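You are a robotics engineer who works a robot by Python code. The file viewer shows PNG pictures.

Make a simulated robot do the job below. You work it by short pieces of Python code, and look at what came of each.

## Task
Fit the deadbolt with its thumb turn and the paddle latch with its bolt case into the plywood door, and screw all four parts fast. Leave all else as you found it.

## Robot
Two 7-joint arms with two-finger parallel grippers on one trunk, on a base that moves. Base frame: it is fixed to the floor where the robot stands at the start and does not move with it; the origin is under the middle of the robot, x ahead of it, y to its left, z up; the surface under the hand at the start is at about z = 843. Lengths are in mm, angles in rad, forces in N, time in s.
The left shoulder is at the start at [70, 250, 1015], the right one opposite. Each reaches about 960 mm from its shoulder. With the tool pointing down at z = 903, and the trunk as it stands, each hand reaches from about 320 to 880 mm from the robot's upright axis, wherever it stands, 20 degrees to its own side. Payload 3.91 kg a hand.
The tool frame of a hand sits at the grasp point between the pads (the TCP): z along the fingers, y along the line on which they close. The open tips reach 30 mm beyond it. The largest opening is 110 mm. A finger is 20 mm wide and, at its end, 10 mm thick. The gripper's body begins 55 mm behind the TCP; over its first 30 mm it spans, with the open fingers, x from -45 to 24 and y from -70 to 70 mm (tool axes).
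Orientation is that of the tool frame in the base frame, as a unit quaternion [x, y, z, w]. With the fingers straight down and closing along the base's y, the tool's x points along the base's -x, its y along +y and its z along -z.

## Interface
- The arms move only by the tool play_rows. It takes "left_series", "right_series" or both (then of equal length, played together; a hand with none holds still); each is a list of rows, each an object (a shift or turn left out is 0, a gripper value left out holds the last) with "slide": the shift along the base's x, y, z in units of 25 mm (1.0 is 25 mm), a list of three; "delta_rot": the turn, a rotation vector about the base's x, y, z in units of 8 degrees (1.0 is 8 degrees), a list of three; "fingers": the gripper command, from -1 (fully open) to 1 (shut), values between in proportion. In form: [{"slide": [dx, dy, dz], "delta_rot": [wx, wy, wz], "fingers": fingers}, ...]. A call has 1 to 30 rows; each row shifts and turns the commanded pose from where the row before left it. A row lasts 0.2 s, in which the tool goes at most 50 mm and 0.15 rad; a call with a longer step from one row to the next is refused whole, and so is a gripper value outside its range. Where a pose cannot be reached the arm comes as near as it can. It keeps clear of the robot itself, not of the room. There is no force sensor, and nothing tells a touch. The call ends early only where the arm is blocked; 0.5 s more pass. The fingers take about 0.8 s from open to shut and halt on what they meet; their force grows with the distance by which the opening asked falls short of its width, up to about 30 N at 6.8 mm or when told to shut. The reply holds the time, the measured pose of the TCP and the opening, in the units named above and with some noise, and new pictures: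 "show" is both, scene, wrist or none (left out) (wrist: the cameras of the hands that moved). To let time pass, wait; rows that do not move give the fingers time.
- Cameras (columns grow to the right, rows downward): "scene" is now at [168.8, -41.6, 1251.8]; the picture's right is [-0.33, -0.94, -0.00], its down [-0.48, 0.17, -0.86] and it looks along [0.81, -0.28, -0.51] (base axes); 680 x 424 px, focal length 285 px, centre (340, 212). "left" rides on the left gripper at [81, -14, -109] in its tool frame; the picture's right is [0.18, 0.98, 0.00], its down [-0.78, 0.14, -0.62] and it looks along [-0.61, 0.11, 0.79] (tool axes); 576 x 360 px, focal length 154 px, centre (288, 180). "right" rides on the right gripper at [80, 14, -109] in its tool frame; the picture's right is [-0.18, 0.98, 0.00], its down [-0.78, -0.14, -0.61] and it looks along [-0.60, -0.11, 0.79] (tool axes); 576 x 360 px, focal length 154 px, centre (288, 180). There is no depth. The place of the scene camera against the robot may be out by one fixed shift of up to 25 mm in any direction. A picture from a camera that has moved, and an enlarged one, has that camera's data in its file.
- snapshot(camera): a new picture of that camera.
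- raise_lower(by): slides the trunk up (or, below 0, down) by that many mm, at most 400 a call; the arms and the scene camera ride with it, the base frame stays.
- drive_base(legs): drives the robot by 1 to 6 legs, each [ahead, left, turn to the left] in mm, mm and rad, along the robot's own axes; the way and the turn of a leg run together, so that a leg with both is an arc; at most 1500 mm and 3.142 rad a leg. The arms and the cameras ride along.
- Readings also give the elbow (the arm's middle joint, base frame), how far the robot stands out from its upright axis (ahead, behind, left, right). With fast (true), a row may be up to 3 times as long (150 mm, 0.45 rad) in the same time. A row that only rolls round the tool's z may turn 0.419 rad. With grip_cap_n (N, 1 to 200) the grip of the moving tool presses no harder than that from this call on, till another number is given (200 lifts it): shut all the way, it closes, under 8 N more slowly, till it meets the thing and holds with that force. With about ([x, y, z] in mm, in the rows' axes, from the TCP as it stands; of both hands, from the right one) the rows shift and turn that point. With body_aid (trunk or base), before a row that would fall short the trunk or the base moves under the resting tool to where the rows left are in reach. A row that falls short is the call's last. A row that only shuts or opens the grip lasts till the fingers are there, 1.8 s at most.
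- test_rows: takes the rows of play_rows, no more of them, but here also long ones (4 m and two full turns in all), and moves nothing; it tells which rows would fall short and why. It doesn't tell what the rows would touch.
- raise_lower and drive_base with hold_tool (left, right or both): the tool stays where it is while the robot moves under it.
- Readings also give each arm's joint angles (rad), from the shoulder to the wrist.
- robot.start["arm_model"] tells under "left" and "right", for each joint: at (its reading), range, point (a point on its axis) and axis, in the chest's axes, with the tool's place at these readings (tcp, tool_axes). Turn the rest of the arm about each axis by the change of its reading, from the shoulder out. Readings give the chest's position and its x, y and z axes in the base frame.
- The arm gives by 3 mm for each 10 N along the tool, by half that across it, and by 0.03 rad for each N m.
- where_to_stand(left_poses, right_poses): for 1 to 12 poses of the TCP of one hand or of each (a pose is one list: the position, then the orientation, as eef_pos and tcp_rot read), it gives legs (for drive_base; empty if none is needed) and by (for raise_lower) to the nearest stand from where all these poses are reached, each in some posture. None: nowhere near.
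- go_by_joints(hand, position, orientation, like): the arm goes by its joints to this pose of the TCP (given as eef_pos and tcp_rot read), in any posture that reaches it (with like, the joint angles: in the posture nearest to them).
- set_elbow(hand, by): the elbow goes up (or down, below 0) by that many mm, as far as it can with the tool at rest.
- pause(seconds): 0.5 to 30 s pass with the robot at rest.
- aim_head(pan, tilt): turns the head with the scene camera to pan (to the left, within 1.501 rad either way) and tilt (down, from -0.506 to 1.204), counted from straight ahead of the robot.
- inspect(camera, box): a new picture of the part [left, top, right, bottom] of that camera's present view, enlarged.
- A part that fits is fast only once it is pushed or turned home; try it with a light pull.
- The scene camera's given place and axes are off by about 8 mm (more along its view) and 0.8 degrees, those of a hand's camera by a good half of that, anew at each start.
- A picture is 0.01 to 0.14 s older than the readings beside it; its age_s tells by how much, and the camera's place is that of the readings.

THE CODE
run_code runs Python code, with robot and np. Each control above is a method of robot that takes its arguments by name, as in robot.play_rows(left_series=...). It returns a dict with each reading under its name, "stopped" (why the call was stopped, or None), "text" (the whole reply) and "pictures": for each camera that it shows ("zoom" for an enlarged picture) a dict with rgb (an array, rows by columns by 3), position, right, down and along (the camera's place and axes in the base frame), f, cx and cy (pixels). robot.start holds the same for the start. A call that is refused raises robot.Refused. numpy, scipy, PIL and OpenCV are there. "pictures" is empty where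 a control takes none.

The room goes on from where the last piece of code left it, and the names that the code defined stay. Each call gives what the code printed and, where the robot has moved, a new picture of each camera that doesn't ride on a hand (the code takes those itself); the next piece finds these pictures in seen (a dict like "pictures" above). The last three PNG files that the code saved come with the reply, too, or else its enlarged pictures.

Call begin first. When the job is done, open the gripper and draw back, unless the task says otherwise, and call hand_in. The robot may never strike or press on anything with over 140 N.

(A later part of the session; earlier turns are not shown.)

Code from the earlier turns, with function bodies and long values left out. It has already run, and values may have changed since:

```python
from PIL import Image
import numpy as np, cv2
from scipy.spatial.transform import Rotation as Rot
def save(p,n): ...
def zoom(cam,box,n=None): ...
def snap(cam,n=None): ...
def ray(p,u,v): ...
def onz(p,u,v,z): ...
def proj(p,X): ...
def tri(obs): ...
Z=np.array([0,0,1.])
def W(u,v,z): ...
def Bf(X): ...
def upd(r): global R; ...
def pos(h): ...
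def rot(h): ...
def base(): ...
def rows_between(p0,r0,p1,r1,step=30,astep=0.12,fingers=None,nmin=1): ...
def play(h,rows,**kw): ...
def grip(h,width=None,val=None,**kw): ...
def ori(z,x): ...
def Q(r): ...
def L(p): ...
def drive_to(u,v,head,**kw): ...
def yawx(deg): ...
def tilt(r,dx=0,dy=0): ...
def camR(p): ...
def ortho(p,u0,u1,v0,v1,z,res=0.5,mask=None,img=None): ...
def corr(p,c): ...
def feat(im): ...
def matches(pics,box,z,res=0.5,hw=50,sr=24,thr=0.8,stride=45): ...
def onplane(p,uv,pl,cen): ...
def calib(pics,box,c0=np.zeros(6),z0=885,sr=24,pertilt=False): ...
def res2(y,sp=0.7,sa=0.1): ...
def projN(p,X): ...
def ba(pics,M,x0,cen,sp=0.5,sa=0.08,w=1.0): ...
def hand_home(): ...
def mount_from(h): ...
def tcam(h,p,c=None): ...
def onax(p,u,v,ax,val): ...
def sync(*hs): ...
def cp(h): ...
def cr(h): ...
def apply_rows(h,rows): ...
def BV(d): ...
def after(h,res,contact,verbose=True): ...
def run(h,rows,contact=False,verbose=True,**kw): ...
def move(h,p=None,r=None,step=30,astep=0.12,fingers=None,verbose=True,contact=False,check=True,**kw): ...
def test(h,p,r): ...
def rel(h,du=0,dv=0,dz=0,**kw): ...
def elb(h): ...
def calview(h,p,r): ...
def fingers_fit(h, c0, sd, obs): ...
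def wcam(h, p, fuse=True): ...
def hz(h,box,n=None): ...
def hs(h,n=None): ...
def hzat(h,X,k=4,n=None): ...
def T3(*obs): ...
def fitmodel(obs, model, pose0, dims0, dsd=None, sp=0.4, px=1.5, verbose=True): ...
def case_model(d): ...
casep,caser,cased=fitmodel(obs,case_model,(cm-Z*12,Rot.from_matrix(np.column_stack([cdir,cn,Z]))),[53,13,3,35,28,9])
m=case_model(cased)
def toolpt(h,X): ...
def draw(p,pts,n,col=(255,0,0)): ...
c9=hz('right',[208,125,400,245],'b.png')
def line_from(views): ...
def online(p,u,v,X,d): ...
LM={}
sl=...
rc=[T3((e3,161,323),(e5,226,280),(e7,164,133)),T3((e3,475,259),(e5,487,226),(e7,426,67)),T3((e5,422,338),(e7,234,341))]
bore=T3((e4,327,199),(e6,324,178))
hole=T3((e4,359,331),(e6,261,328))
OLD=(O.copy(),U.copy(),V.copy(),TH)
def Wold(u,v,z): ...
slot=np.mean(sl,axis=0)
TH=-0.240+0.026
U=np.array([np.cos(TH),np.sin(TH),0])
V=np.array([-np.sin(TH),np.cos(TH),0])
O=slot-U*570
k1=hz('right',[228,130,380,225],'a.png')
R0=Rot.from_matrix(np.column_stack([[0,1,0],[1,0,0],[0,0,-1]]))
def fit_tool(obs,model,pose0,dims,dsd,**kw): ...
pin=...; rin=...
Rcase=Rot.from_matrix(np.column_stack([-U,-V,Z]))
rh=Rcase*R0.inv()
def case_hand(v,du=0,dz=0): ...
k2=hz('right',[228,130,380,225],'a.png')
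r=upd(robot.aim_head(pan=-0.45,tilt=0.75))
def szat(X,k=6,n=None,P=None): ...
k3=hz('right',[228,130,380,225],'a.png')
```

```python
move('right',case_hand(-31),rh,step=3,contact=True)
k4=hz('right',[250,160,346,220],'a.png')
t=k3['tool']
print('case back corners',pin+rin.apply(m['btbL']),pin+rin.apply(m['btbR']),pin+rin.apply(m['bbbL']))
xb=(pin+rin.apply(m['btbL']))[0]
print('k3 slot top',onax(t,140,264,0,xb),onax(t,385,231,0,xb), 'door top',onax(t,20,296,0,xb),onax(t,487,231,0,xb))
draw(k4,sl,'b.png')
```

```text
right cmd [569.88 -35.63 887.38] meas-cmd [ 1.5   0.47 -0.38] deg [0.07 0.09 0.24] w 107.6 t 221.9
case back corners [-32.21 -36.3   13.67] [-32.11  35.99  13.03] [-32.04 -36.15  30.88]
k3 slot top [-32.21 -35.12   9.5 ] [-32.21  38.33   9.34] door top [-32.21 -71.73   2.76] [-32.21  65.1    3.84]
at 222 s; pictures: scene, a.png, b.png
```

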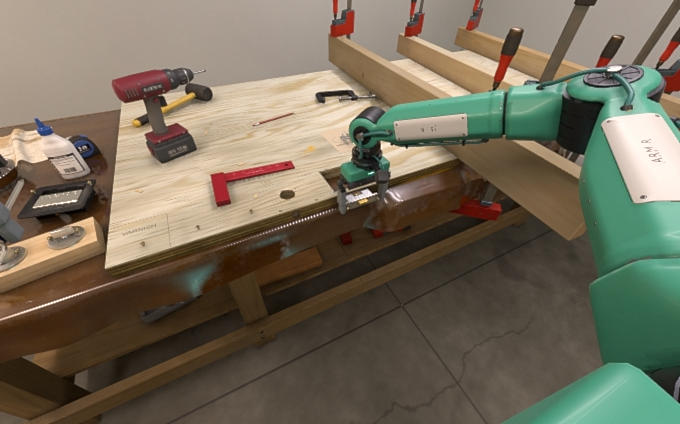

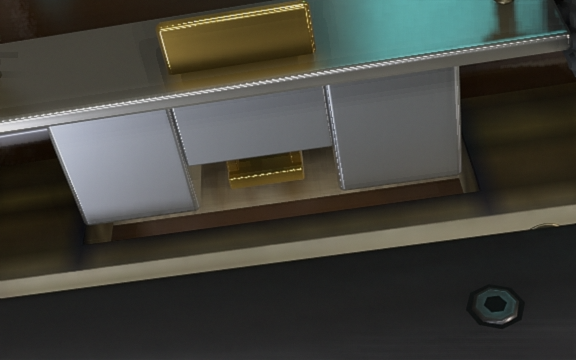

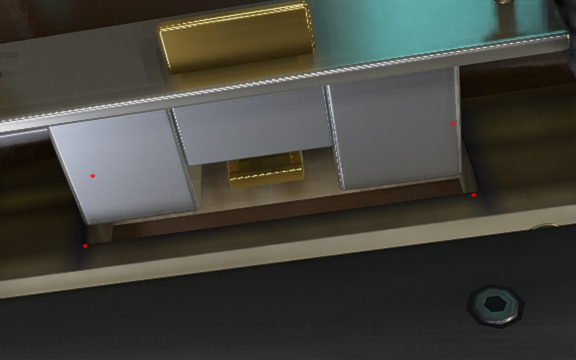

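```python
t=k4['tool']
for xx in (-33.4,-35,-36.5):
    print(xx,onax(t,87,245,0,xx),onax(t,477,191,0,xx),onax(t,2,275,0,xx),onax(t,574,203,0,xx))
print(onax(t,86,225,0,-32.15),onax(t,461,173,0,-32.15))
print(Bf(pos('left')),BV(rot('left').apply([1,0,0])))
move('left',W(250,-100,1050),ori(-Z,-V)); elb('left')
move('left',W(370,10,935),ori(-Z,-V)); elb('left')
hs('left','a.png'); l1=hzat('left',W(550,-5,870),6,'b.png')
```

```text
-33.4 [-33.4  -35.91   8.91] [-33.4   38.19   9.22] [-33.4  -52.     3.94] [-33.4   53.76   2.92]
-35 [-35.   -36.56  10.56] [-35.    38.52  10.87] [-35.   -52.87   5.53] [-35.    54.29   4.49]
-36.5 [-36.5  -37.17  12.11] [-36.5   38.83  12.43] [-36.5  -53.68   7.01] [-36.5   54.79   5.97]
[-32.15 -36.27  13.18] [-32.15  36.13  13.26]
[  -7.99 -118.71 1120.4 ] [-0.03 -1.   -0.01]
left cmd [ 250. -100. 1050.] meas-cmd [-0.57 -2.47 -1.2 ] deg [ 0.07  0.09 -0.33] w 25.8 t 224.7
left joints [1.688, 0.253, -1.496, 1.593, 1.681, -1.672, 1.37] elbow [-106.89 -197.61 1200.9 ]
left cmd [370.  10. 935.] meas-cmd [-1.49 -0.22 -1.3 ] deg [-0.02  0.16  0.24] w 25.8 t 226.6
left joints [1.527, -0.168, -1.573, 0.84, 1.531, -1.543, 1.04] elbow [  59.68 -197.95 1140.5 ]
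at 227 s; pictures: scene, a.png, b.png
```

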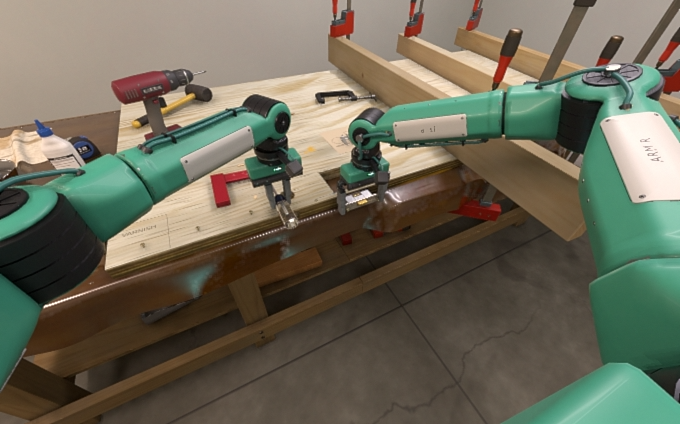

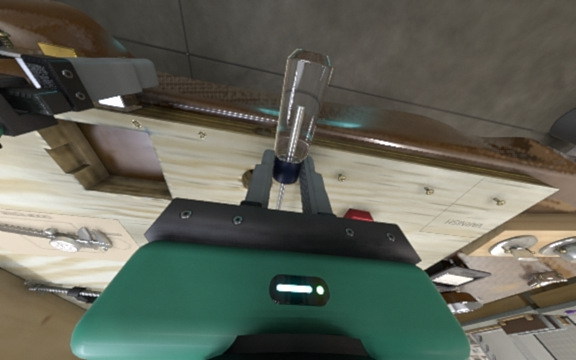

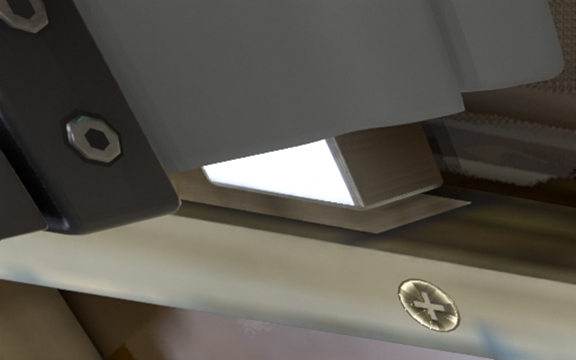

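```python
a=T3((k4,461,173),(l1,360,208)); b=T3((k4,477,191),(l1,377,234)); print('slot top - case top',BV(b-a))
def onv(p,u,v,vv):
    o,d=ray(p,u,v); return o+d*(vv-Bf(o)[1])/(d@V)
def onu(p,u,v,uu):
    o,d=ray(p,u,v); return o+d*(uu-Bf(o)[0])/(d@U)
print(Bf(onu(l1,360,208,Bf(a)[0])),Bf(onu(l1,442,185,Bf(a)[0])),Bf(onu(l1,377,234,Bf(b)[0])),Bf(onu(l1,472,203,Bf(b)[0])))
print(Bf(onv(k4,86,225,Bf(a)[1])),Bf(onv(k4,461,173,Bf(a)[1])),Bf(onv(k4,87,245,Bf(b)[1])),Bf(onv(k4,477,191,Bf(b)[1])))
```

```text
[534.37  -4.28 875.22] [0.44, 0.44]
[531.85  -1.   877.  ] [0.34, 0.34]
slot top - case top [-2.52  3.28  1.78]
[534.37  -4.02 875.65] [534.37  -3.92 858.03] [531.85  -0.81 877.34] [531.85  -0.89 855.99]
[606.31  -4.28 874.69] [534.16  -4.28 874.6 ] [606.78  -1.   876.84] [531.68  -1.   876.53]
at 227 s; pictures: none, as the robot has not moved
```

```python
move('right',case_hand(-31,du=-1.1),rh,step=2,contact=True)
move('right',case_hand(-24.5,du=-1.1),rh,step=1.5,contact=True)
k5=hz('right',[250,160,346,220],'a.png'); l2=hzat('left',W(550,-5,870),6,'b.png')
```

```text
right cmd [568.78 -35.63 887.38] meas-cmd [0.87 0.4  0.92] deg [0.05 0.25 0.17] w 107.6 t 227.3
right cmd [568.78 -29.13 887.38] meas-cmd [ 0.72 -0.2  -0.18] deg [0.07 0.09 0.08] w 107.6 t 228.8
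at 229 s; pictures: scene, a.png, b.png
```

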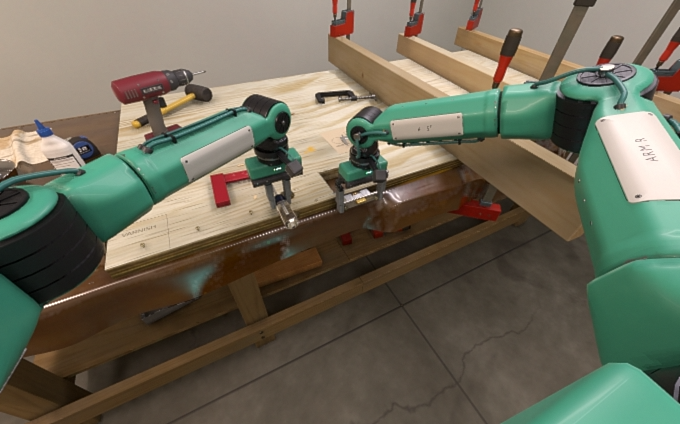

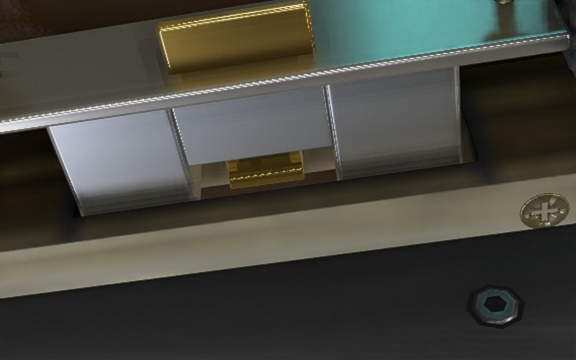

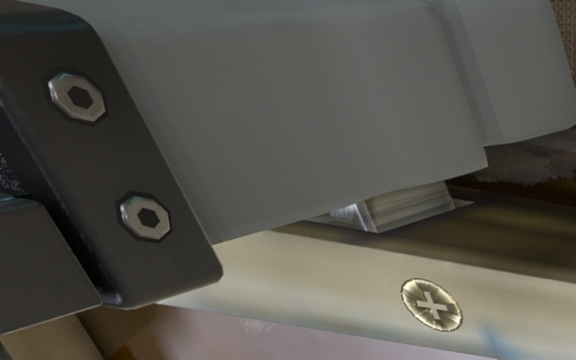

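```python
for v in (-18,-12,-7):
    move('right',case_hand(v,du=-1.2),rh,step=2,contact=True)
    if abs(BV(pos('right')-cp('right'))[1])>2.5: break
k6=hz('right',[228,130,380,225],'a.png'); l3=hzat('left',W(560,10,870),4,'b.png'); szat(W(570,-10,870),6,'c.png')
```

```text
right cmd [568.68 -22.63 887.38] meas-cmd [-0.03  0.49  0.22] deg [0.07 0.09 0.08] w 107.6 t 230.5
right cmd [568.68 -16.63 887.38] meas-cmd [0.68 1.6  0.32] deg [0.07 0.09 0.08] w 107.6 t 231.7
right cmd [568.68 -11.63 887.38] meas-cmd [ 0.73 -0.83  0.92] deg [0.07 0.09 0.08] w 107.6 t 232.6
at 233 s; pictures: scene, a.png, b.png, c.png
```

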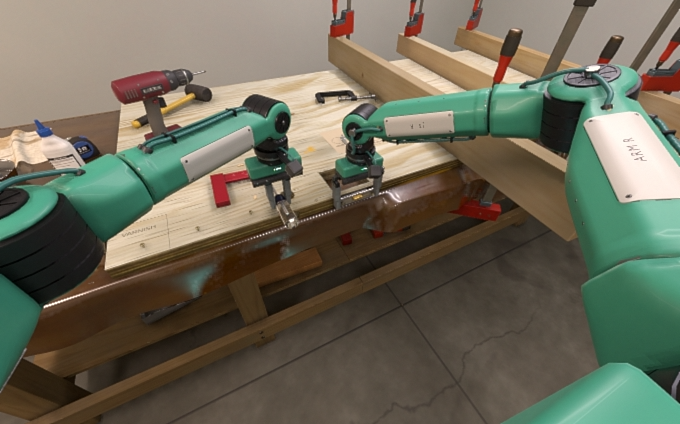

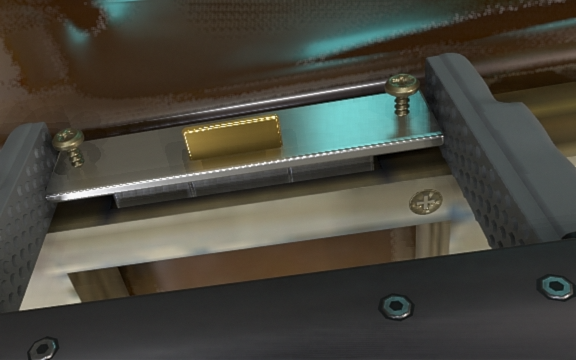

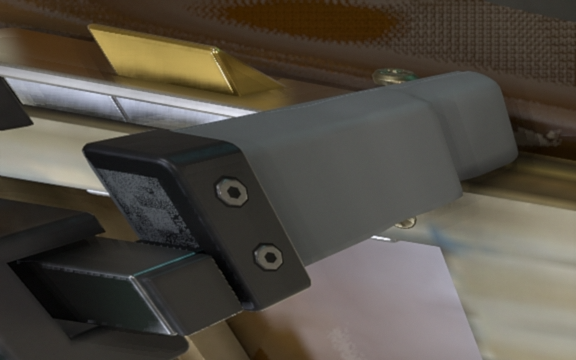

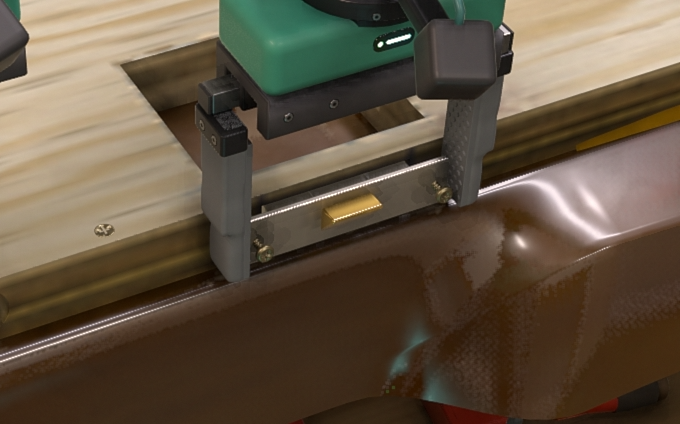

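```python
move('right',case_hand(-6,du=-1.2),rh,step=1,contact=True)
grip('right',val=-1)
rel('right',dz=30,dv=-1,step=6)
k7=hz('right',[228,100,380,195],'a.png')
move('right',W(569,-32,917),rh,fingers=1-2*40/110)
move('right',W(569,-32,884.5),rh,step=8)
k8=hz('right',[228,130,380,225],'b.png'); szat(W(570,-10,870),6,'c.png')
```

```text
right cmd [568.68 -10.63 887.38] meas-cmd [ 0.29 -1.21 -0.18] deg [-0.18  0.14  0.08] w 107.6 t 233.3
right width 109.7
right cmd [568.68 -11.63 917.38] meas-cmd [-0.51  0.64  1.32] deg [-0.11  0.23  0.08] w 110.4 t 235.6
right cmd [569. -32. 917.] meas-cmd [ 1.48 -2.33 -0.8 ] deg [-0.12  0.39  0.01] w 39.7 t 236.6
right cmd [569.  -32.  884.5] meas-cmd [ 1.36  0.1  -0.8 ] deg [-0.13 -0.34  0.08] w 39.7 t 238.1
at 238 s; pictures: scene, a.png, b.png, c.png
```

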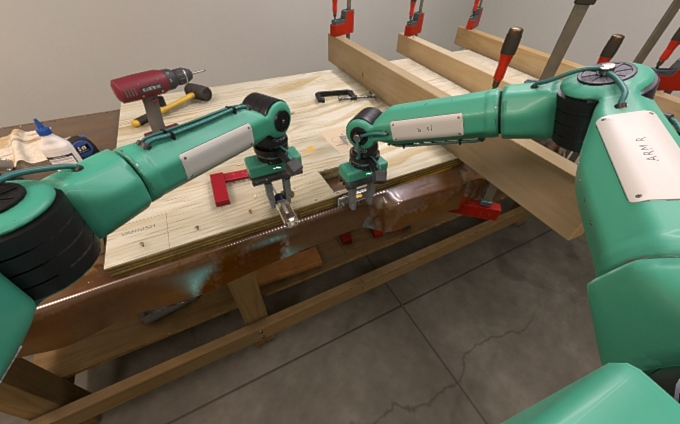

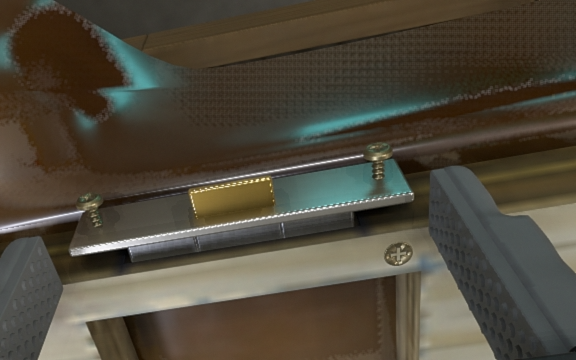

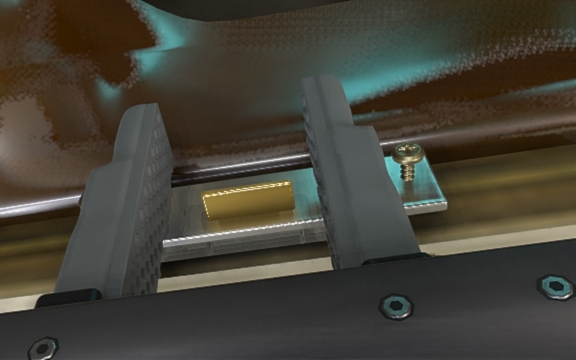

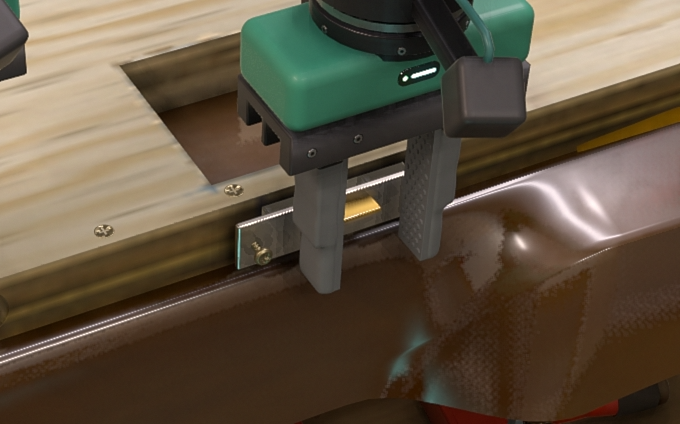

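```python
for v in (-20,-15,-12.5,-11):
    move('right',W(569,v,884.5),rh,step=1.5,contact=True)
move('right',W(569,-34,884.5),rh,step=5)
move('right',W(570,70,960),rh) if False else None
move('right',W(570,-34,940),rh,fingers=-1)
move('right',W(570,70,940),rh)
k9=hzat('right',W(570,5,875),4,'a.png'); szat(W(570,-10,870),6,'b.png')
```

```text
right cmd [569.  -20.  884.5] meas-cmd [ 1.56  0.83 -0.4 ] deg [-0.14 -0.18  0.08] w 39.7 t 240.0
right cmd [569.  -15.  884.5] meas-cmd [0.22 1.06 0.6 ] deg [-0.14 -0.18  0.08] w 39.7 t 241.0
right cmd [569.  -12.5 884.5] meas-cmd [ 0.08 -1.26  0.7 ] deg [-0.22 -0.27  0.08] w 39.7 t 241.6
right cmd [569.  -11.  884.5] meas-cmd [ 0.08 -2.76  0.7 ] deg [-0.31 -0.2   0.08] w 39.7 t 242.1
right cmd [569.  -34.  884.5] meas-cmd [0.14 1.11 0.  ] deg [ 0.03 -0.32  0.17] w 39.7 t 243.5
right cmd [570. -34. 940.] meas-cmd [ 0.49  0.08 -0.4 ] deg [ 0.09 -0.07  0.08] w 109.5 t 244.8
right cmd [570.  70. 940.] meas-cmd [0.08 1.09 0.3 ] deg [-0.18  0.14  0.08] w 109.5 t 246.1
at 246 s; pictures: scene, a.png, b.png
```

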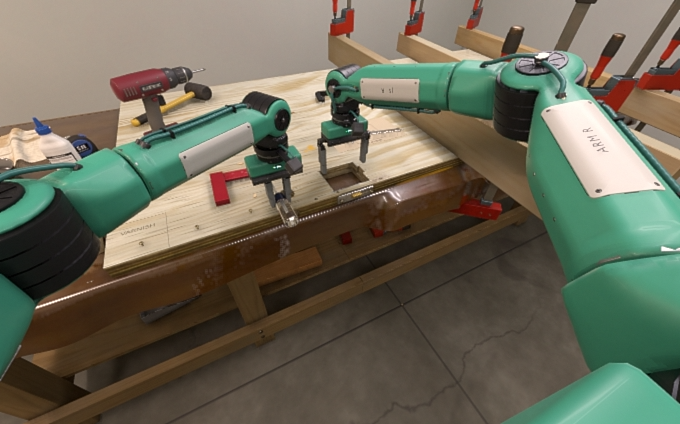

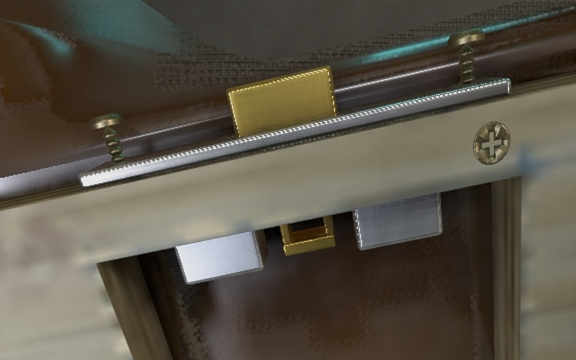

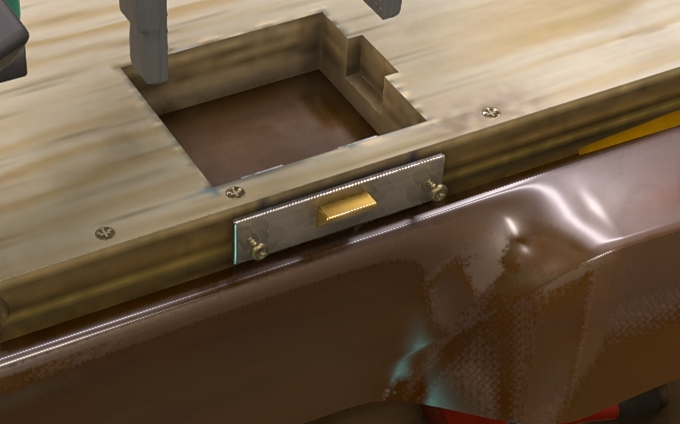

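```python
def drive_to(u,v,head,**kw):
    b=base(); d=W(u,v,0)[:2]-b[:2]; c,s=np.cos(b[2]),np.sin(b[2])
    turn=(head+TH-b[2]+np.pi)%(2*np.pi)-np.pi
    legs=[]
    if np.linalg.norm(d)>3: legs.append([float(c*d[0]+s*d[1]),float(-s*d[0]+c*d[1]),0.])
    if abs(turn)>0.005: legs.append([0.,0.,float(turn)])
    r=upd(robot.drive_base(legs=legs,**kw)); b=base(); print('base',Bf(b[:2]),b[2]-TH); sync(); return r
rel('right',dz=60); rel('left',dz=60)
move('left',W(20,-170,1130),ori(-Z,-V))
move('right',W(420,-150,1130),ori(-Z,-V))
r=drive_to(-480,-480,np.pi/2)
r=upd(robot.aim_head(pan=-0.1,tilt=0.7)); G7=r['pictures']['scene']; elb('left'); elb('right')
```

```text
right cmd [ 570.02   70.22 1000.06] meas-cmd [0.49 1.27 0.24] deg [0.02 0.13 0.07] w 109.5 t 246.9
left cmd [369.5    9.93 994.57] meas-cmd [1.15 1.75 0.83] deg [-0.01  0.11  0.16] w 25.8 t 247.7
left cmd [  20. -170. 1130.] meas-cmd [-0.47 -0.96  1.8 ] deg [-0.05 -0.25  0.24] w 25.8 t 251.5
right cmd [ 420. -150. 1130.] meas-cmd [-0.68  1.77 -0.8 ] deg [-0.   -0.    0.08] w 109.5 t 254.5
base [-483.96 -476.04    0.  ] 1.572
left joints [1.845, 0.836, -1.426, 1.998, 1.888, -1.801, 1.244] elbow [-1019.94  -137.24  1231.3 ]
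right joints [2.182, 0.757, -1.888, 1.897, -1.127, 1.548, -2.105] elbow [  24.37 -156.5  1321.  ]
at 260 s; pictures: scene
```

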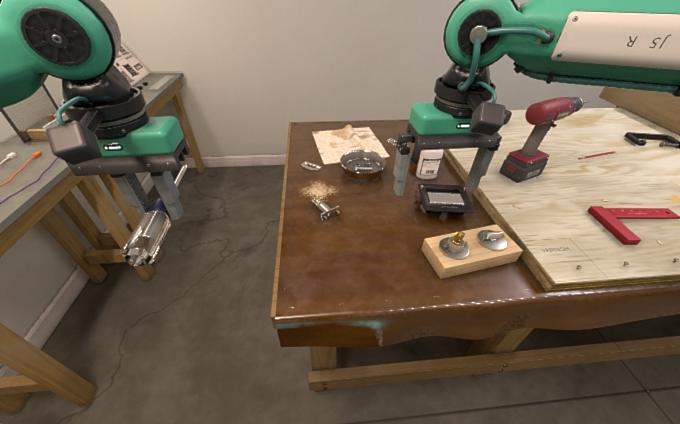

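```python
db=Bf(onz(G7,325,208,858)); print(db)
def yawm(deg): return Rot.from_rotvec(Z*np.radians(deg)).apply(-V)
move('right',W(db[0],db[1],980),ori(-Z,yawm(30))); elb('right')
hs('right','a.png'); n1=hzat('right',W(db[0],db[1],858),4,'b.png')
```

```text
[-457.32  309.69  858.  ]
Traceback (most recent call last):
  File "code58", line 4, in <module>
    move('right',W(db[0],db[1],980),ori(-Z,yawm(30))); elb('right')
    ~~~~^^^^^^^^^^^^^^^^^^^^^^^^^^^^^^^^^^^^^^^^^^^^^
  File "code22", line 27, in move
    if not t['text'].startswith('every row'): raise RuntimeError(t['text'])
                                              ^^^^^^^^^^^^^^^^^^^^^^^^^^^^^
RuntimeError: right hand would fall short: row 6 (row 6: joint 7 at its end (1 is at the shoulder); short by 7.0 mm and 0.017 rad; another posture of the arm reaches the last pose; with body_aid the robot looks for a place from which the rows are in reach)
at 260 s; pictures: scene
```

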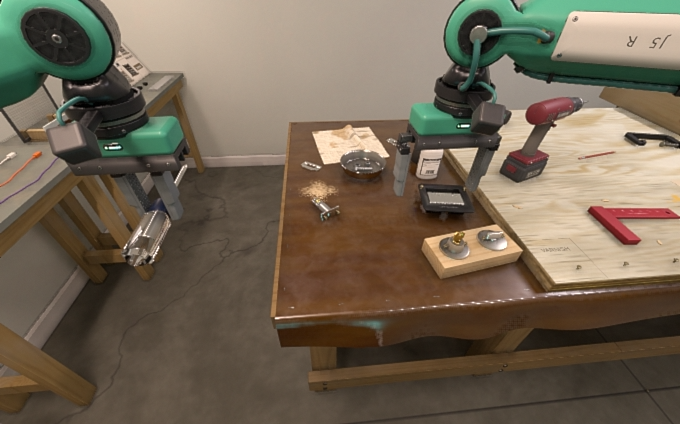

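```python
r=drive_to(-440,-440,np.pi/2+0.45)
move('right',W(db[0],db[1],980),ori(-Z,yawm(30))); elb('right')
hs('right','a.png'); n1=hzat('right',W(db[0],db[1],858),4,'b.png')
```

```text
base [-446.08 -441.31    0.  ] 2.029
right cmd [-457.32  309.69  980.  ] meas-cmd [ 0.3   0.02 -0.1 ] deg [-0.2  -0.16 -0.17] w 109.5 t 265.2
right joints [1.868, 0.744, -1.998, 1.415, -1.316, 1.389, -2.604] elbow [-149.81  109.58 1233.6 ]
at 265 s; pictures: scene, a.png, b.png
```

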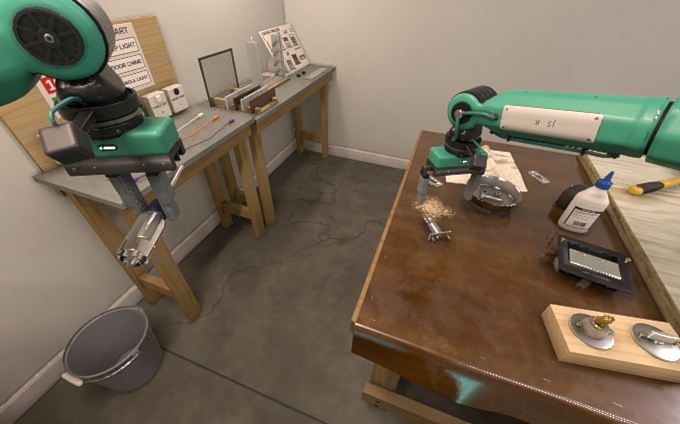

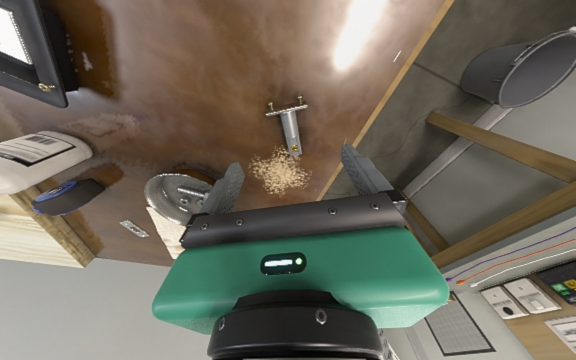

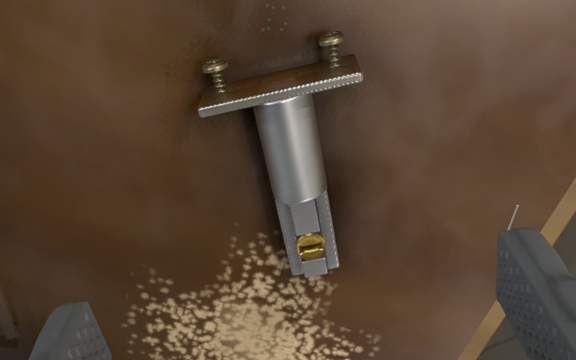

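```python
a=onz(n1,199,116,873);b=onz(n1,362,81,873); print(Bf(a),Bf(b),np.linalg.norm(a-b))
dm=(a+b)/2; ddir=(b-a)/np.linalg.norm(b-a); dn=np.cross(Z,ddir); print(BV(dn))
move('right',dm-dn*115+Z*60,ori(-Z,dn)); n2=hzat('right',dm-dn*30-Z*12,3,'a.png')
move('right',dm-dn*30+Z*60-ddir*30,tilt(ori(-Z,-ddir),0,-30)); n3=hzat('right',dm-dn*30-Z*12,4,'b.png'); elb('right')
```

```text
[-419.21  294.14  873.  ] [-468.1  265.2  873. ] 56.81434417502571
[ 0.51 -0.86  0.  ]
right cmd [-502.23  378.63  933.  ] meas-cmd [-1.62 -0.82 -0.8 ] deg [-0.32  0.14  0.19] w 109.5 t 266.6
Traceback (most recent call last):
  File "code60", line 5, in <module>
    move('right',dm-dn*30+Z*60-ddir*30,tilt(ori(-Z,-ddir),0,-30)); n3=hzat('right',dm-dn*30-Z*12,4,'b.png'); elb('right')
    ~~~~^^^^^^^^^^^^^^^^^^^^^^^^^^^^^^^^^^^^^^^^^^^^^^^^^^^^^^^^^
  File "code22", line 27, in move
    if not t['text'].startswith('every row'): raise RuntimeError(t['text'])
                                              ^^^^^^^^^^^^^^^^^^^^^^^^^^^^^
RuntimeError: right hand would fall short: row 2, 3, 4, 5, 6, 7, 8, 9 (row 2: joint 7 at its end (1 is at the shoulder); short by 5.0 mm and 0.087 rad; another posture of the arm reaches the last pose; with body_aid the robot looks for a place from which the rows are in reach)
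at 267 s; pictures: scene, a.png
```

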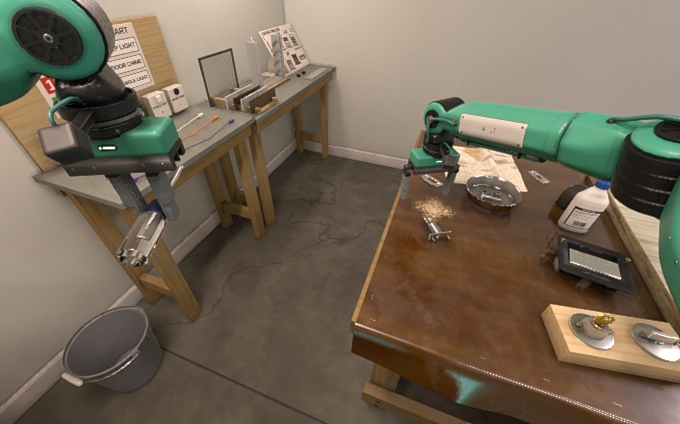

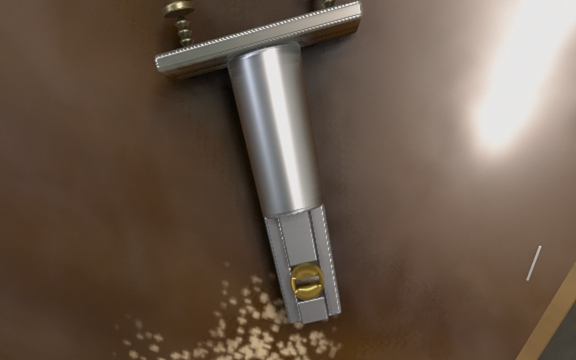

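```python
move('right',dm-dn*30+Z*55+ddir*20,tilt(ori(-Z,ddir),0,-30)); n3=hzat('right',dm-dn*28-Z*12,4,'a.png'); elb('right')
move('right',dm+Z*50,ori(-Z,dn)); n4=hzat('right',dm-dn*20-Z*12,5,'b.png')
```

```text
right cmd [-476.15  295.3   928.  ] meas-cmd [-0.98 -0.91  0.8 ] deg [-0.06 -0.1   0.2 ] w 109.5 t 269.9
right joints [1.871, 0.504, -2.203, 1.47, -1.618, 1.506, -0.749] elbow [-240.51  120.06 1246.4 ]
right cmd [-443.65  279.67  923.  ] meas-cmd [ 0.45 -0.12 -1.  ] deg [-0.06  0.15  0.12] w 109.5 t 273.2
at 273 s; pictures: scene, a.png, b.png
```

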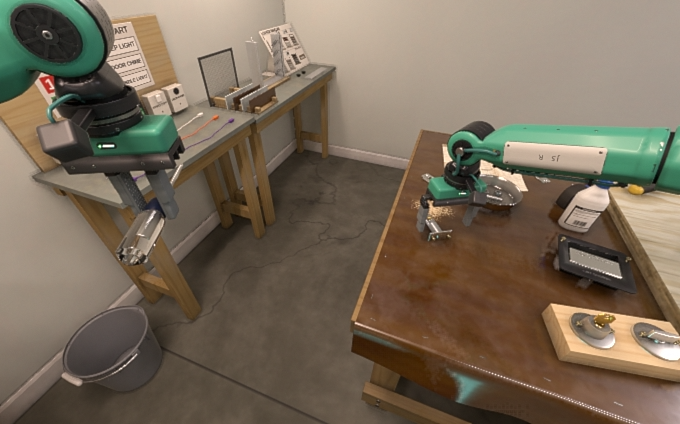

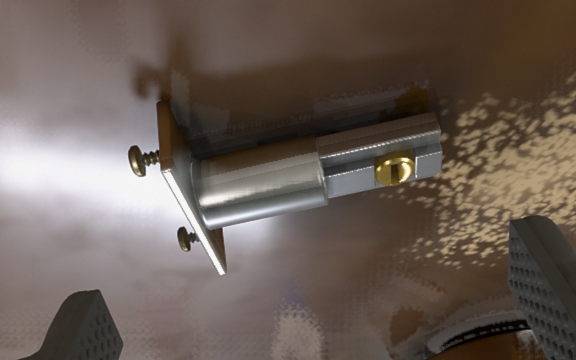

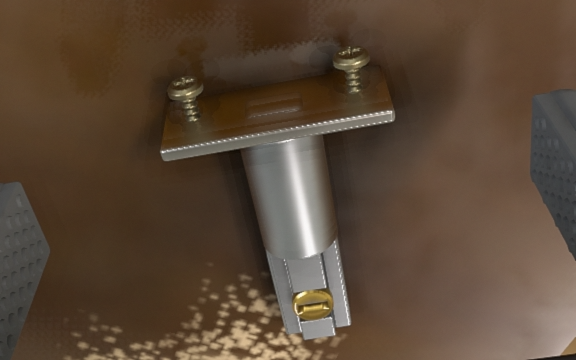

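```python
def db_model(d):
    Lp,Hp,t,Dh,Hh,Dt,Ww,Hw,Wn,Hn=d;m={'hub':[0,-Dh,Hh]}
    for sn,s in(('L',-1),('R',1)):
        for zn,zz in(('t',1),('b',-1)):
            m['p'+zn+'b'+sn]=[s*Lp,0,zz*Hp];m['p'+zn+'f'+sn]=[s*Lp,t,zz*Hp]
            m['w'+zn+sn]=[s*Ww,-Dt,zz*Hw];m['n'+zn+sn]=[s*Wn,-Dt,zz*Hn]
    return m
obs=[(n1,dict(ptbL=(199,117),ptbR=(362,81),ptfL=(197,109),ptfR=(362,73),hub=(311,246),wtL=(292,275),wtR=(339,267),ntL=(305,277),ntR=(326,274))),
(n2,dict(ptbL=(157,73),ptbR=(362,15),ptfL=(154,58),ptfR=(360,1),pbbL=(170,83),pbbR=(358,29),hub=(307,282),wtL=(289,323),wtR=(341,313),ntL=(303,323),ntR=(328,319))),
(n3,dict(ptbR=(172,170),ptfR=(163,173),pbbR=(168,99),pbfR=(157,101),ptbL=(227,273),ptfL=(221,275),hub=(395,171),wtR=(440,130),ntR=(441,152),ntL=(441,173),wbR=(435,113))),
(n4,dict(ptbL=(163,161),ptbR=(395,120),ptfL=(161,152),ptfR=(394,110),hub=(313,303),wtL=(288,333),wtR=(351,324),ntL=(305,339),ntR=(335,335)))]
dbp,dbr,dbd=fitmodel(obs,db_model,(dm-Z*12,Rot.from_matrix(np.column_stack([ddir,dn,Z]))),[28.5,12.5,3.3,58,8,70,9,4,4,8])
md=db_model(dbd)
for k in('pbbL','pbbR','nbL','nbR'): print(k,Bf(dbp+dbr.apply(md[k])))
da,dn_,dw=dbr.as_matrix().T
rg=ori(-dw,dn_); pg=dbp+dn_*5+dw*21.0
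move('right',pg+dw*27,rg,step=15,fingers=1-2*70/110)
n5=hz('right',[228,110,380,205],'a.png'); draw(n5,[dbp+dbr.apply(v) for v in md.values()],'a.png')
```

```text
pos [-443.51  279.59  861.46] axes [[-0.856, -0.517, 0.007], [0.517, -0.855, 0.041], [-0.016, 0.038, 0.999]] dims [28.37 12.36  2.65 60.27  6.11 73.94 10.02  3.2   4.67  6.82] rms px 1.2656607756046596 shifts [ 0.1  0.3  0.  -0.4 -0.5 -0.3 -0.1  0.1  0.2  0.5 -0.1  0.1]
pbbL [-419.03  293.78  848.92]
pbbR [-467.6   264.45  849.3 ]
nbL [-477.62  344.97  851.59]
nbR [-485.61  340.14  851.65]
right cmd [-441.67  277.16  909.62] meas-cmd [-2.14 -0.91  0.68] deg [-0.03  0.35  0.01] w 69.4 t 273.9
at 274 s; pictures: scene, a.png
```

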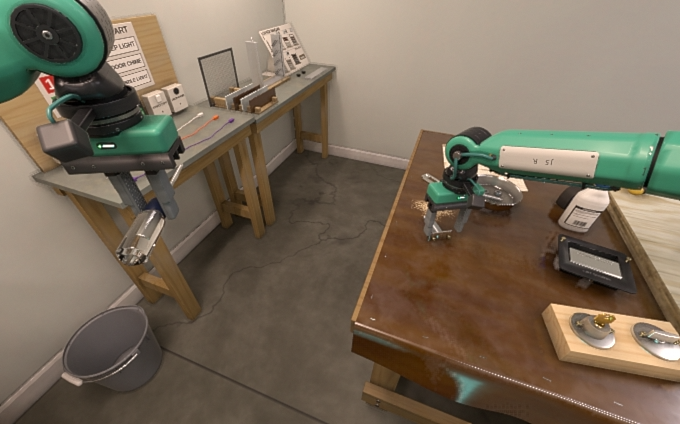

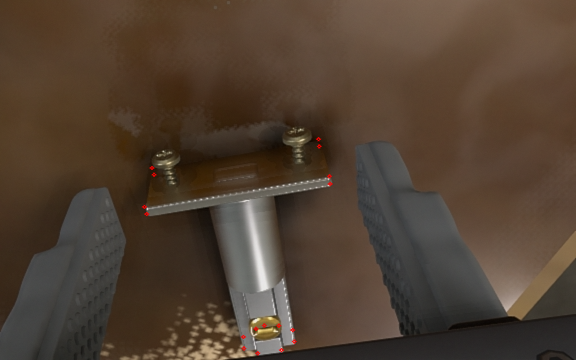

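```python
move('right',pg,rg,step=6)
grip('right',val=1)
n6=hz('right',[228,140,380,235],'a.png')
rel('right',dz=20,step=5); rel('right',dz=120)
n7=hz('right',[240,145,355,217],'b.png')
```

```text
right cmd [-441.25  276.12  882.64] meas-cmd [-0.11  0.15 -0.44] deg [0.03 0.2  0.01] w 69.4 t 275.4
right width 56.5
right cmd [-441.27  276.15  902.55] meas-cmd [ 0.09 -0.25 -0.85] deg [-0.23  0.15 -0.08] w 56.5 t 277.4
right cmd [-441.25  276.1  1022.38] meas-cmd [0.3  1.59 0.12] deg [-0.12 -0.03 -0.06] w 56.5 t 279.1
at 279 s; pictures: scene, a.png, b.png
```

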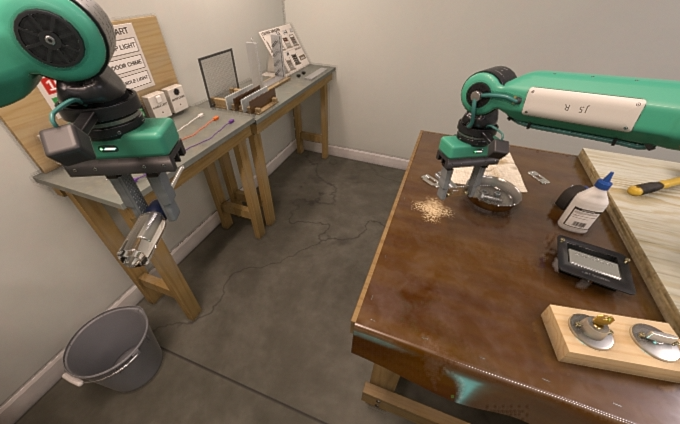

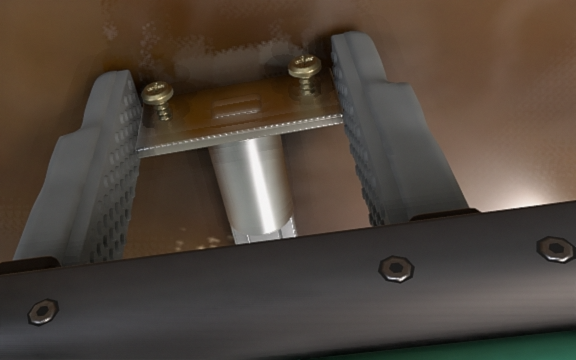

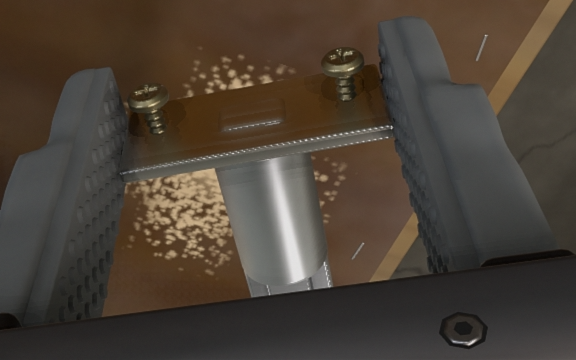

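```python
move('right',W(-450,150,1130),ori(-Z,yawm(25)))
r=drive_to(-300,-640,np.pi/2)
r=drive_to(200,-660,np.pi/2)
r=upd(robot.aim_head(pan=-0.25,tilt=0.75))
move('right',W(399,-110,1000),ori(-Z,-V)); elb('right')
move('right',W(399.3,-90,887.3),ori(-Z,-V))
move('left',W(180,-100,1050),ori(-Z,-V))
move('left',W(215,-15,940),ori(-Z,-V)); elb('left')
hs('left','a.png'); l1=hzat('left',W(399,-30,866),4,'b.png'); szat(W(399,-30,866),6,'c.png')
```

```text
right cmd [-450.  150. 1130.] meas-cmd [ 0.17 -0.53  0.9 ] deg [0.05 0.1  0.17] w 56.5 t 280.9
base [-294.51 -639.13    0.  ] 1.578
base [ 191.33 -657.27    0.  ] 1.575
right cmd [ 399. -110. 1000.] meas-cmd [-0.12 -1.13  1.1 ] deg [0.23 0.11 0.08] w 56.5 t 289.9
right joints [1.976, 0.777, -1.988, 1.92, -1.349, 1.354, -2.079] elbow [ 705.38 -310.38 1266.7 ]
right cmd [399.3 -90.  887.3] meas-cmd [ 1.8   0.64 -0.9 ] deg [0.16 0.02 0.08] w 56.5 t 291.7
left cmd [ 180. -100. 1050.] meas-cmd [-1.97  0.23  0.7 ] deg [-0.18  0.14  0.08] w 25.8 t 294.3
left cmd [215. -15. 940.] meas-cmd [ 1.48 -0.38  0.6 ] deg [0.14 0.18 0.08] w 25.8 t 295.9
left joints [1.576, 0.18, -1.632, 1.326, 1.583, -1.51, 1.143] elbow [-111.83 -190.91 1154.3 ]
at 296 s; pictures: scene, a.png, b.png, c.png
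```

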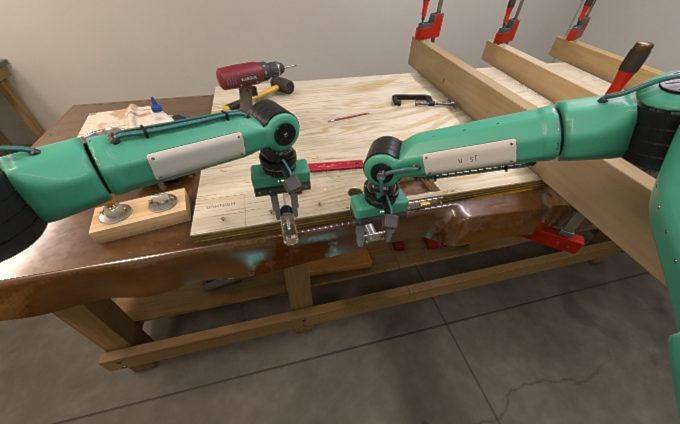

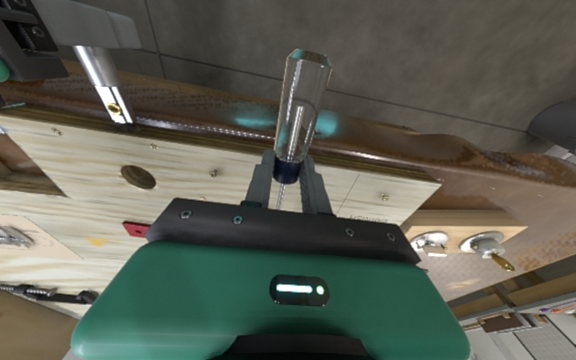

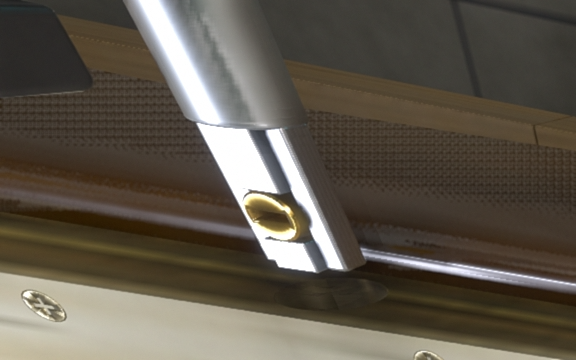

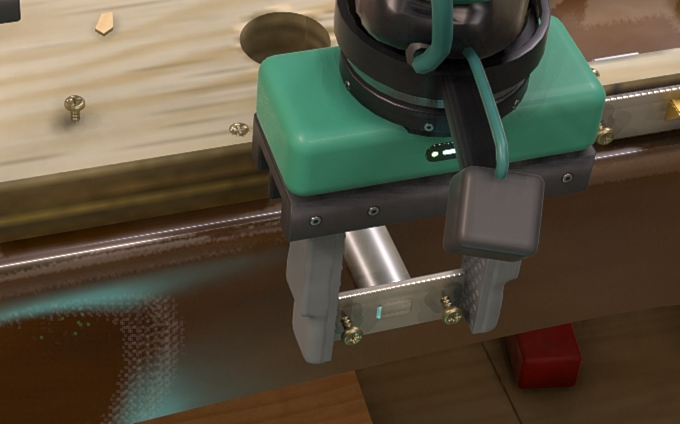

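```python
l1=hzat('left',W(399,-12,866),6,'a.png')
move('left',W(215,-90,960),ori(-Z,-V))
move('left',W(240,-85,925),tilt(ori(-Z,-V),0,-35)); elb('left')
hs('left','c.png'); l2=hzat('left',W(399,-12,866),6,'b.png')
def enh(p,n,g=0.6,s=2,crop=None):
    im=(255*(p['rgb']/255.)**g).astype(np.uint8)
    if crop: im=im[crop[1]:crop[3],crop[0]:crop[2]]
    Image.fromarray(cv2.resize(im,None,fx=s,fy=s,interpolation=cv2.INTER_CUBIC)).save(n)
enh(l1,'a.png'); enh(l2,'b.png')
```

```text
left cmd [215. -90. 960.] meas-cmd [-0.67  1.19 -1.2 ] deg [0.14 0.18 0.08] w 25.8 t 297.3
left cmd [240. -85. 925.] meas-cmd [-0.04  0.22 -1.  ] deg [ 0.1   0.11 -0.48] w 25.8 t 298.9
left joints [1.625, 0.201, -1.81, 1.845, 0.935, -1.414, 1.752] elbow [-121.16 -194.58 1166.2 ]
at 299 s; pictures: scene, c.png, a.png, b.png
```

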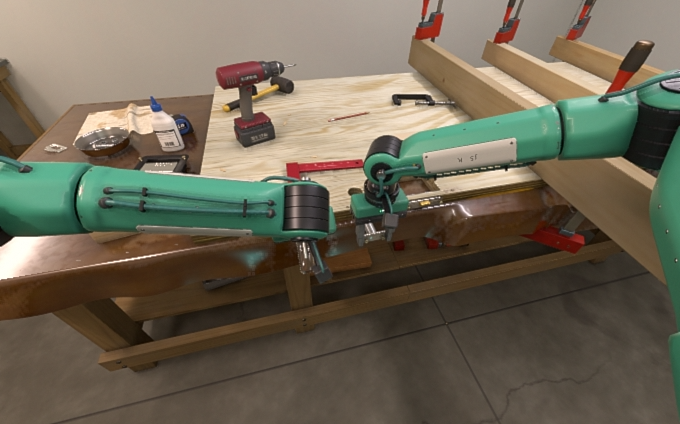

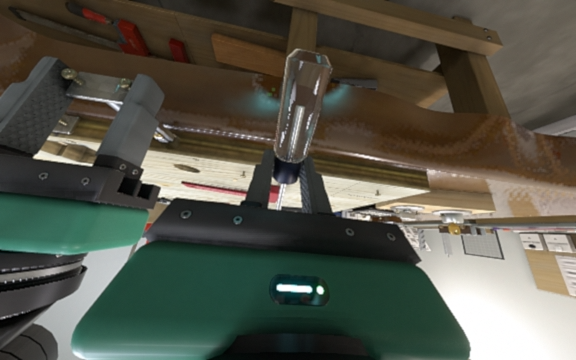

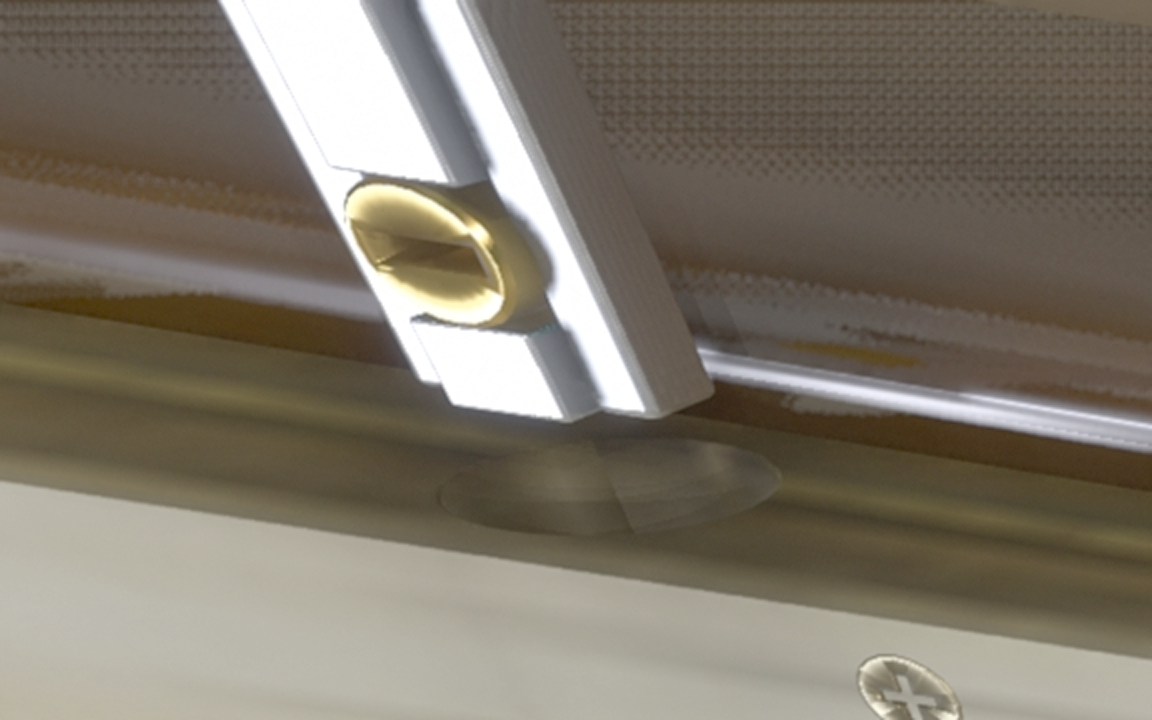

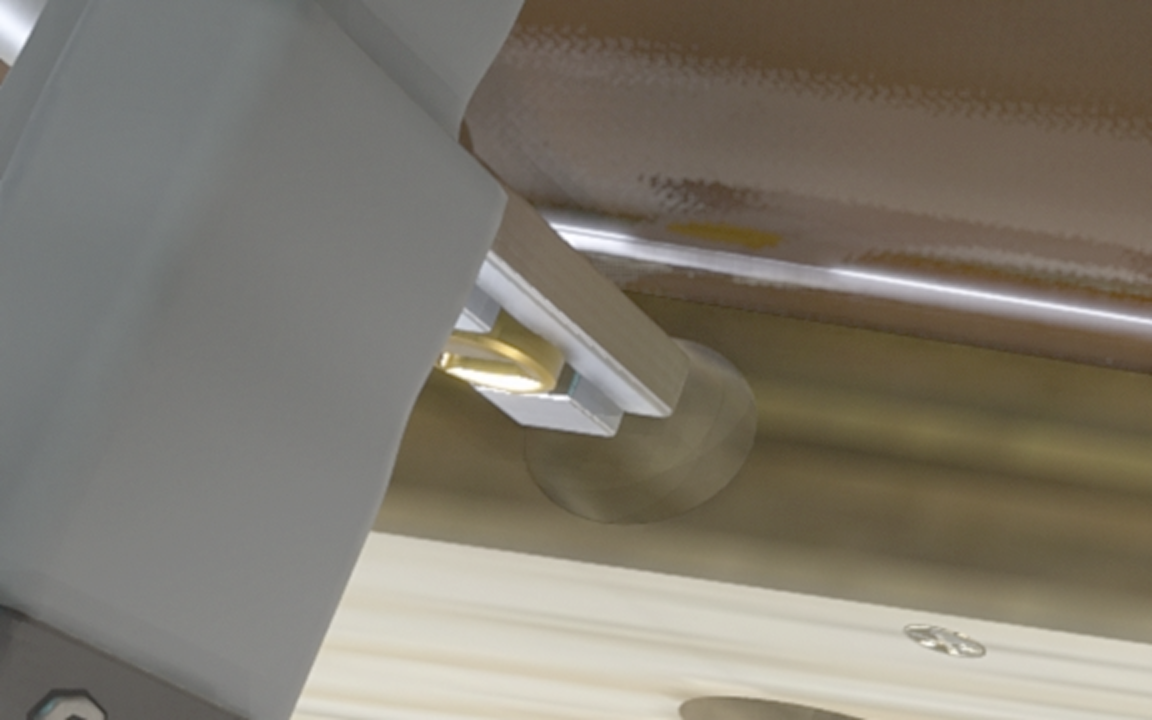

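```python
def T2(*obs): return T3(*[(p,u/2,v/2) for p,u,v in obs])
ntL=T2((l1,450,404),(l2,523,425)); ntR=T2((l1,569,421),(l2,613,437)); wtR=T2((l1,655,418),(l2,670,417)); wbR=T2((l1,715,392),(l2,690,358))
bc=T2((l1,610.5,486.5),(l2,641,431)); sD=T2((l1,910,693),(l2,945,640)); print('D was',Bf(LM['D']))
tailc=np.array([Bf((ntL+ntR)/2)[0],Bf(ntL+ntR+wtR+wbR-3*O)[1]/4 if False else np.mean([Bf(q)[1] for q in (ntL,ntR,wtR,wbR)]),(wtR[2]+wbR[2])/2]); print('tail',tailc,'bore',Bf(bc),'diff',Bf(bc)-tailc)
print([Bf(onv(l2,u/2,v/2,Bf(bc)[1]))-Bf(bc) for u,v in [(526,448),(756,415),(630,523),(700,343)]])
n8=hz('right',[240,145,355,217])
pin,rin,_=fit_tool([(n7['tool'],dict(ptbL=(121,182),ptbR=(393,137),ptfL=(121,173),ptfR=(392,127),pbfR=(379,64)))],db_model,(np.array([-5,0,21.]),R0),dbd,[.1]*10)
```

```text
[404.26 -10.61 874.02] [0.0, 0.0]
[394.83 -10.75 873.78] [0.17, 0.17]
[390.02 -10.8  870.4 ] [0.11, 0.11]
[390.19 -10.87 862.91] [0.12, 0.12]
[398.52  -2.09 868.61] [0.01, 0.01]
[363.26   4.93 885.88] [0.1, 0.1]
D was [364.35   7.55 883.43]
tail [399.54 -10.76 866.66] bore [398.52  -2.09 868.61] diff [-1.02  8.67  1.95]
[array([10.95, -0.  ,  4.28]), array([-11.23,   0.  ,  -4.24]), array([-2.41,  0.  , 11.46]), array([ -2.63,   0.  , -12.28])]
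tool pos [-6.11  0.07 22.21] rot vs nominal [-2.41 -0.64 -2.88] dims [28.37 12.36  2.63 60.27  6.11 73.94 10.02  3.2   4.67  6.82]
at 299 s; pictures: 420_zoom.png
```

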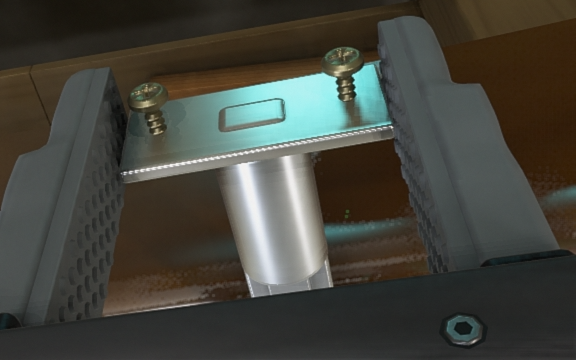

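```python
def turn_about(h,pt,rv,**kw):
    dr=Rot.from_rotvec(np.radians(rv)); return move(h,pt+dr.apply(cp(h)-pt),dr*cr(h),**kw)
plate=cp('right')+cr('right').apply([-5,0,21])
turn_about('right',plate,U*1.2,contact=True)
rel('right',du=-1.0,dz=0.2,contact=True)
def lag(h): return BV(pos(h)-cp(h))
def feed(h,d,steps,lim=2.2,step=2):
    for s in steps:
        move(h,cp(h)+d*s,step=step,contact=True)
        if (cp(h)-pos(h))@d>lim: print('LAG'); return False
    return True
ok=feed('right',V,[7,3,3,4])
l3=hzat('left',W(399,-12,866),6); enh(l3,'a.png')
```

```text
right cmd [399.9  -90.23 886.89] meas-cmd [ 1.53  1.24 -0.09] deg [-0.2   0.03 -0.11] w 56.5 t 299.6
right cmd [398.9  -90.23 887.09] meas-cmd [2.55 1.15 1.51] deg [-0.18 -0.14  0.05] w 56.5 t 300.6
right cmd [398.9  -83.23 887.09] meas-cmd [-0.13 -0.09 -0.79] deg [-0.18 -0.14  0.05] w 56.5 t 301.7
right cmd [398.9  -80.23 887.09] meas-cmd [-0.11  0.08  0.01] deg [-0.18 -0.14  0.05] w 56.5 t 302.5
right cmd [398.9  -77.23 887.09] meas-cmd [ 1.92 -0.02 -0.09] deg [-0.18 -0.14  0.05] w 56.5 t 303.2
right cmd [398.9  -73.23 887.09] meas-cmd [ 1.49 -0.63 -0.39] deg [-0.18 -0.14  0.05] w 56.5 t 303.9
at 304 s; pictures: scene, a.png
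```

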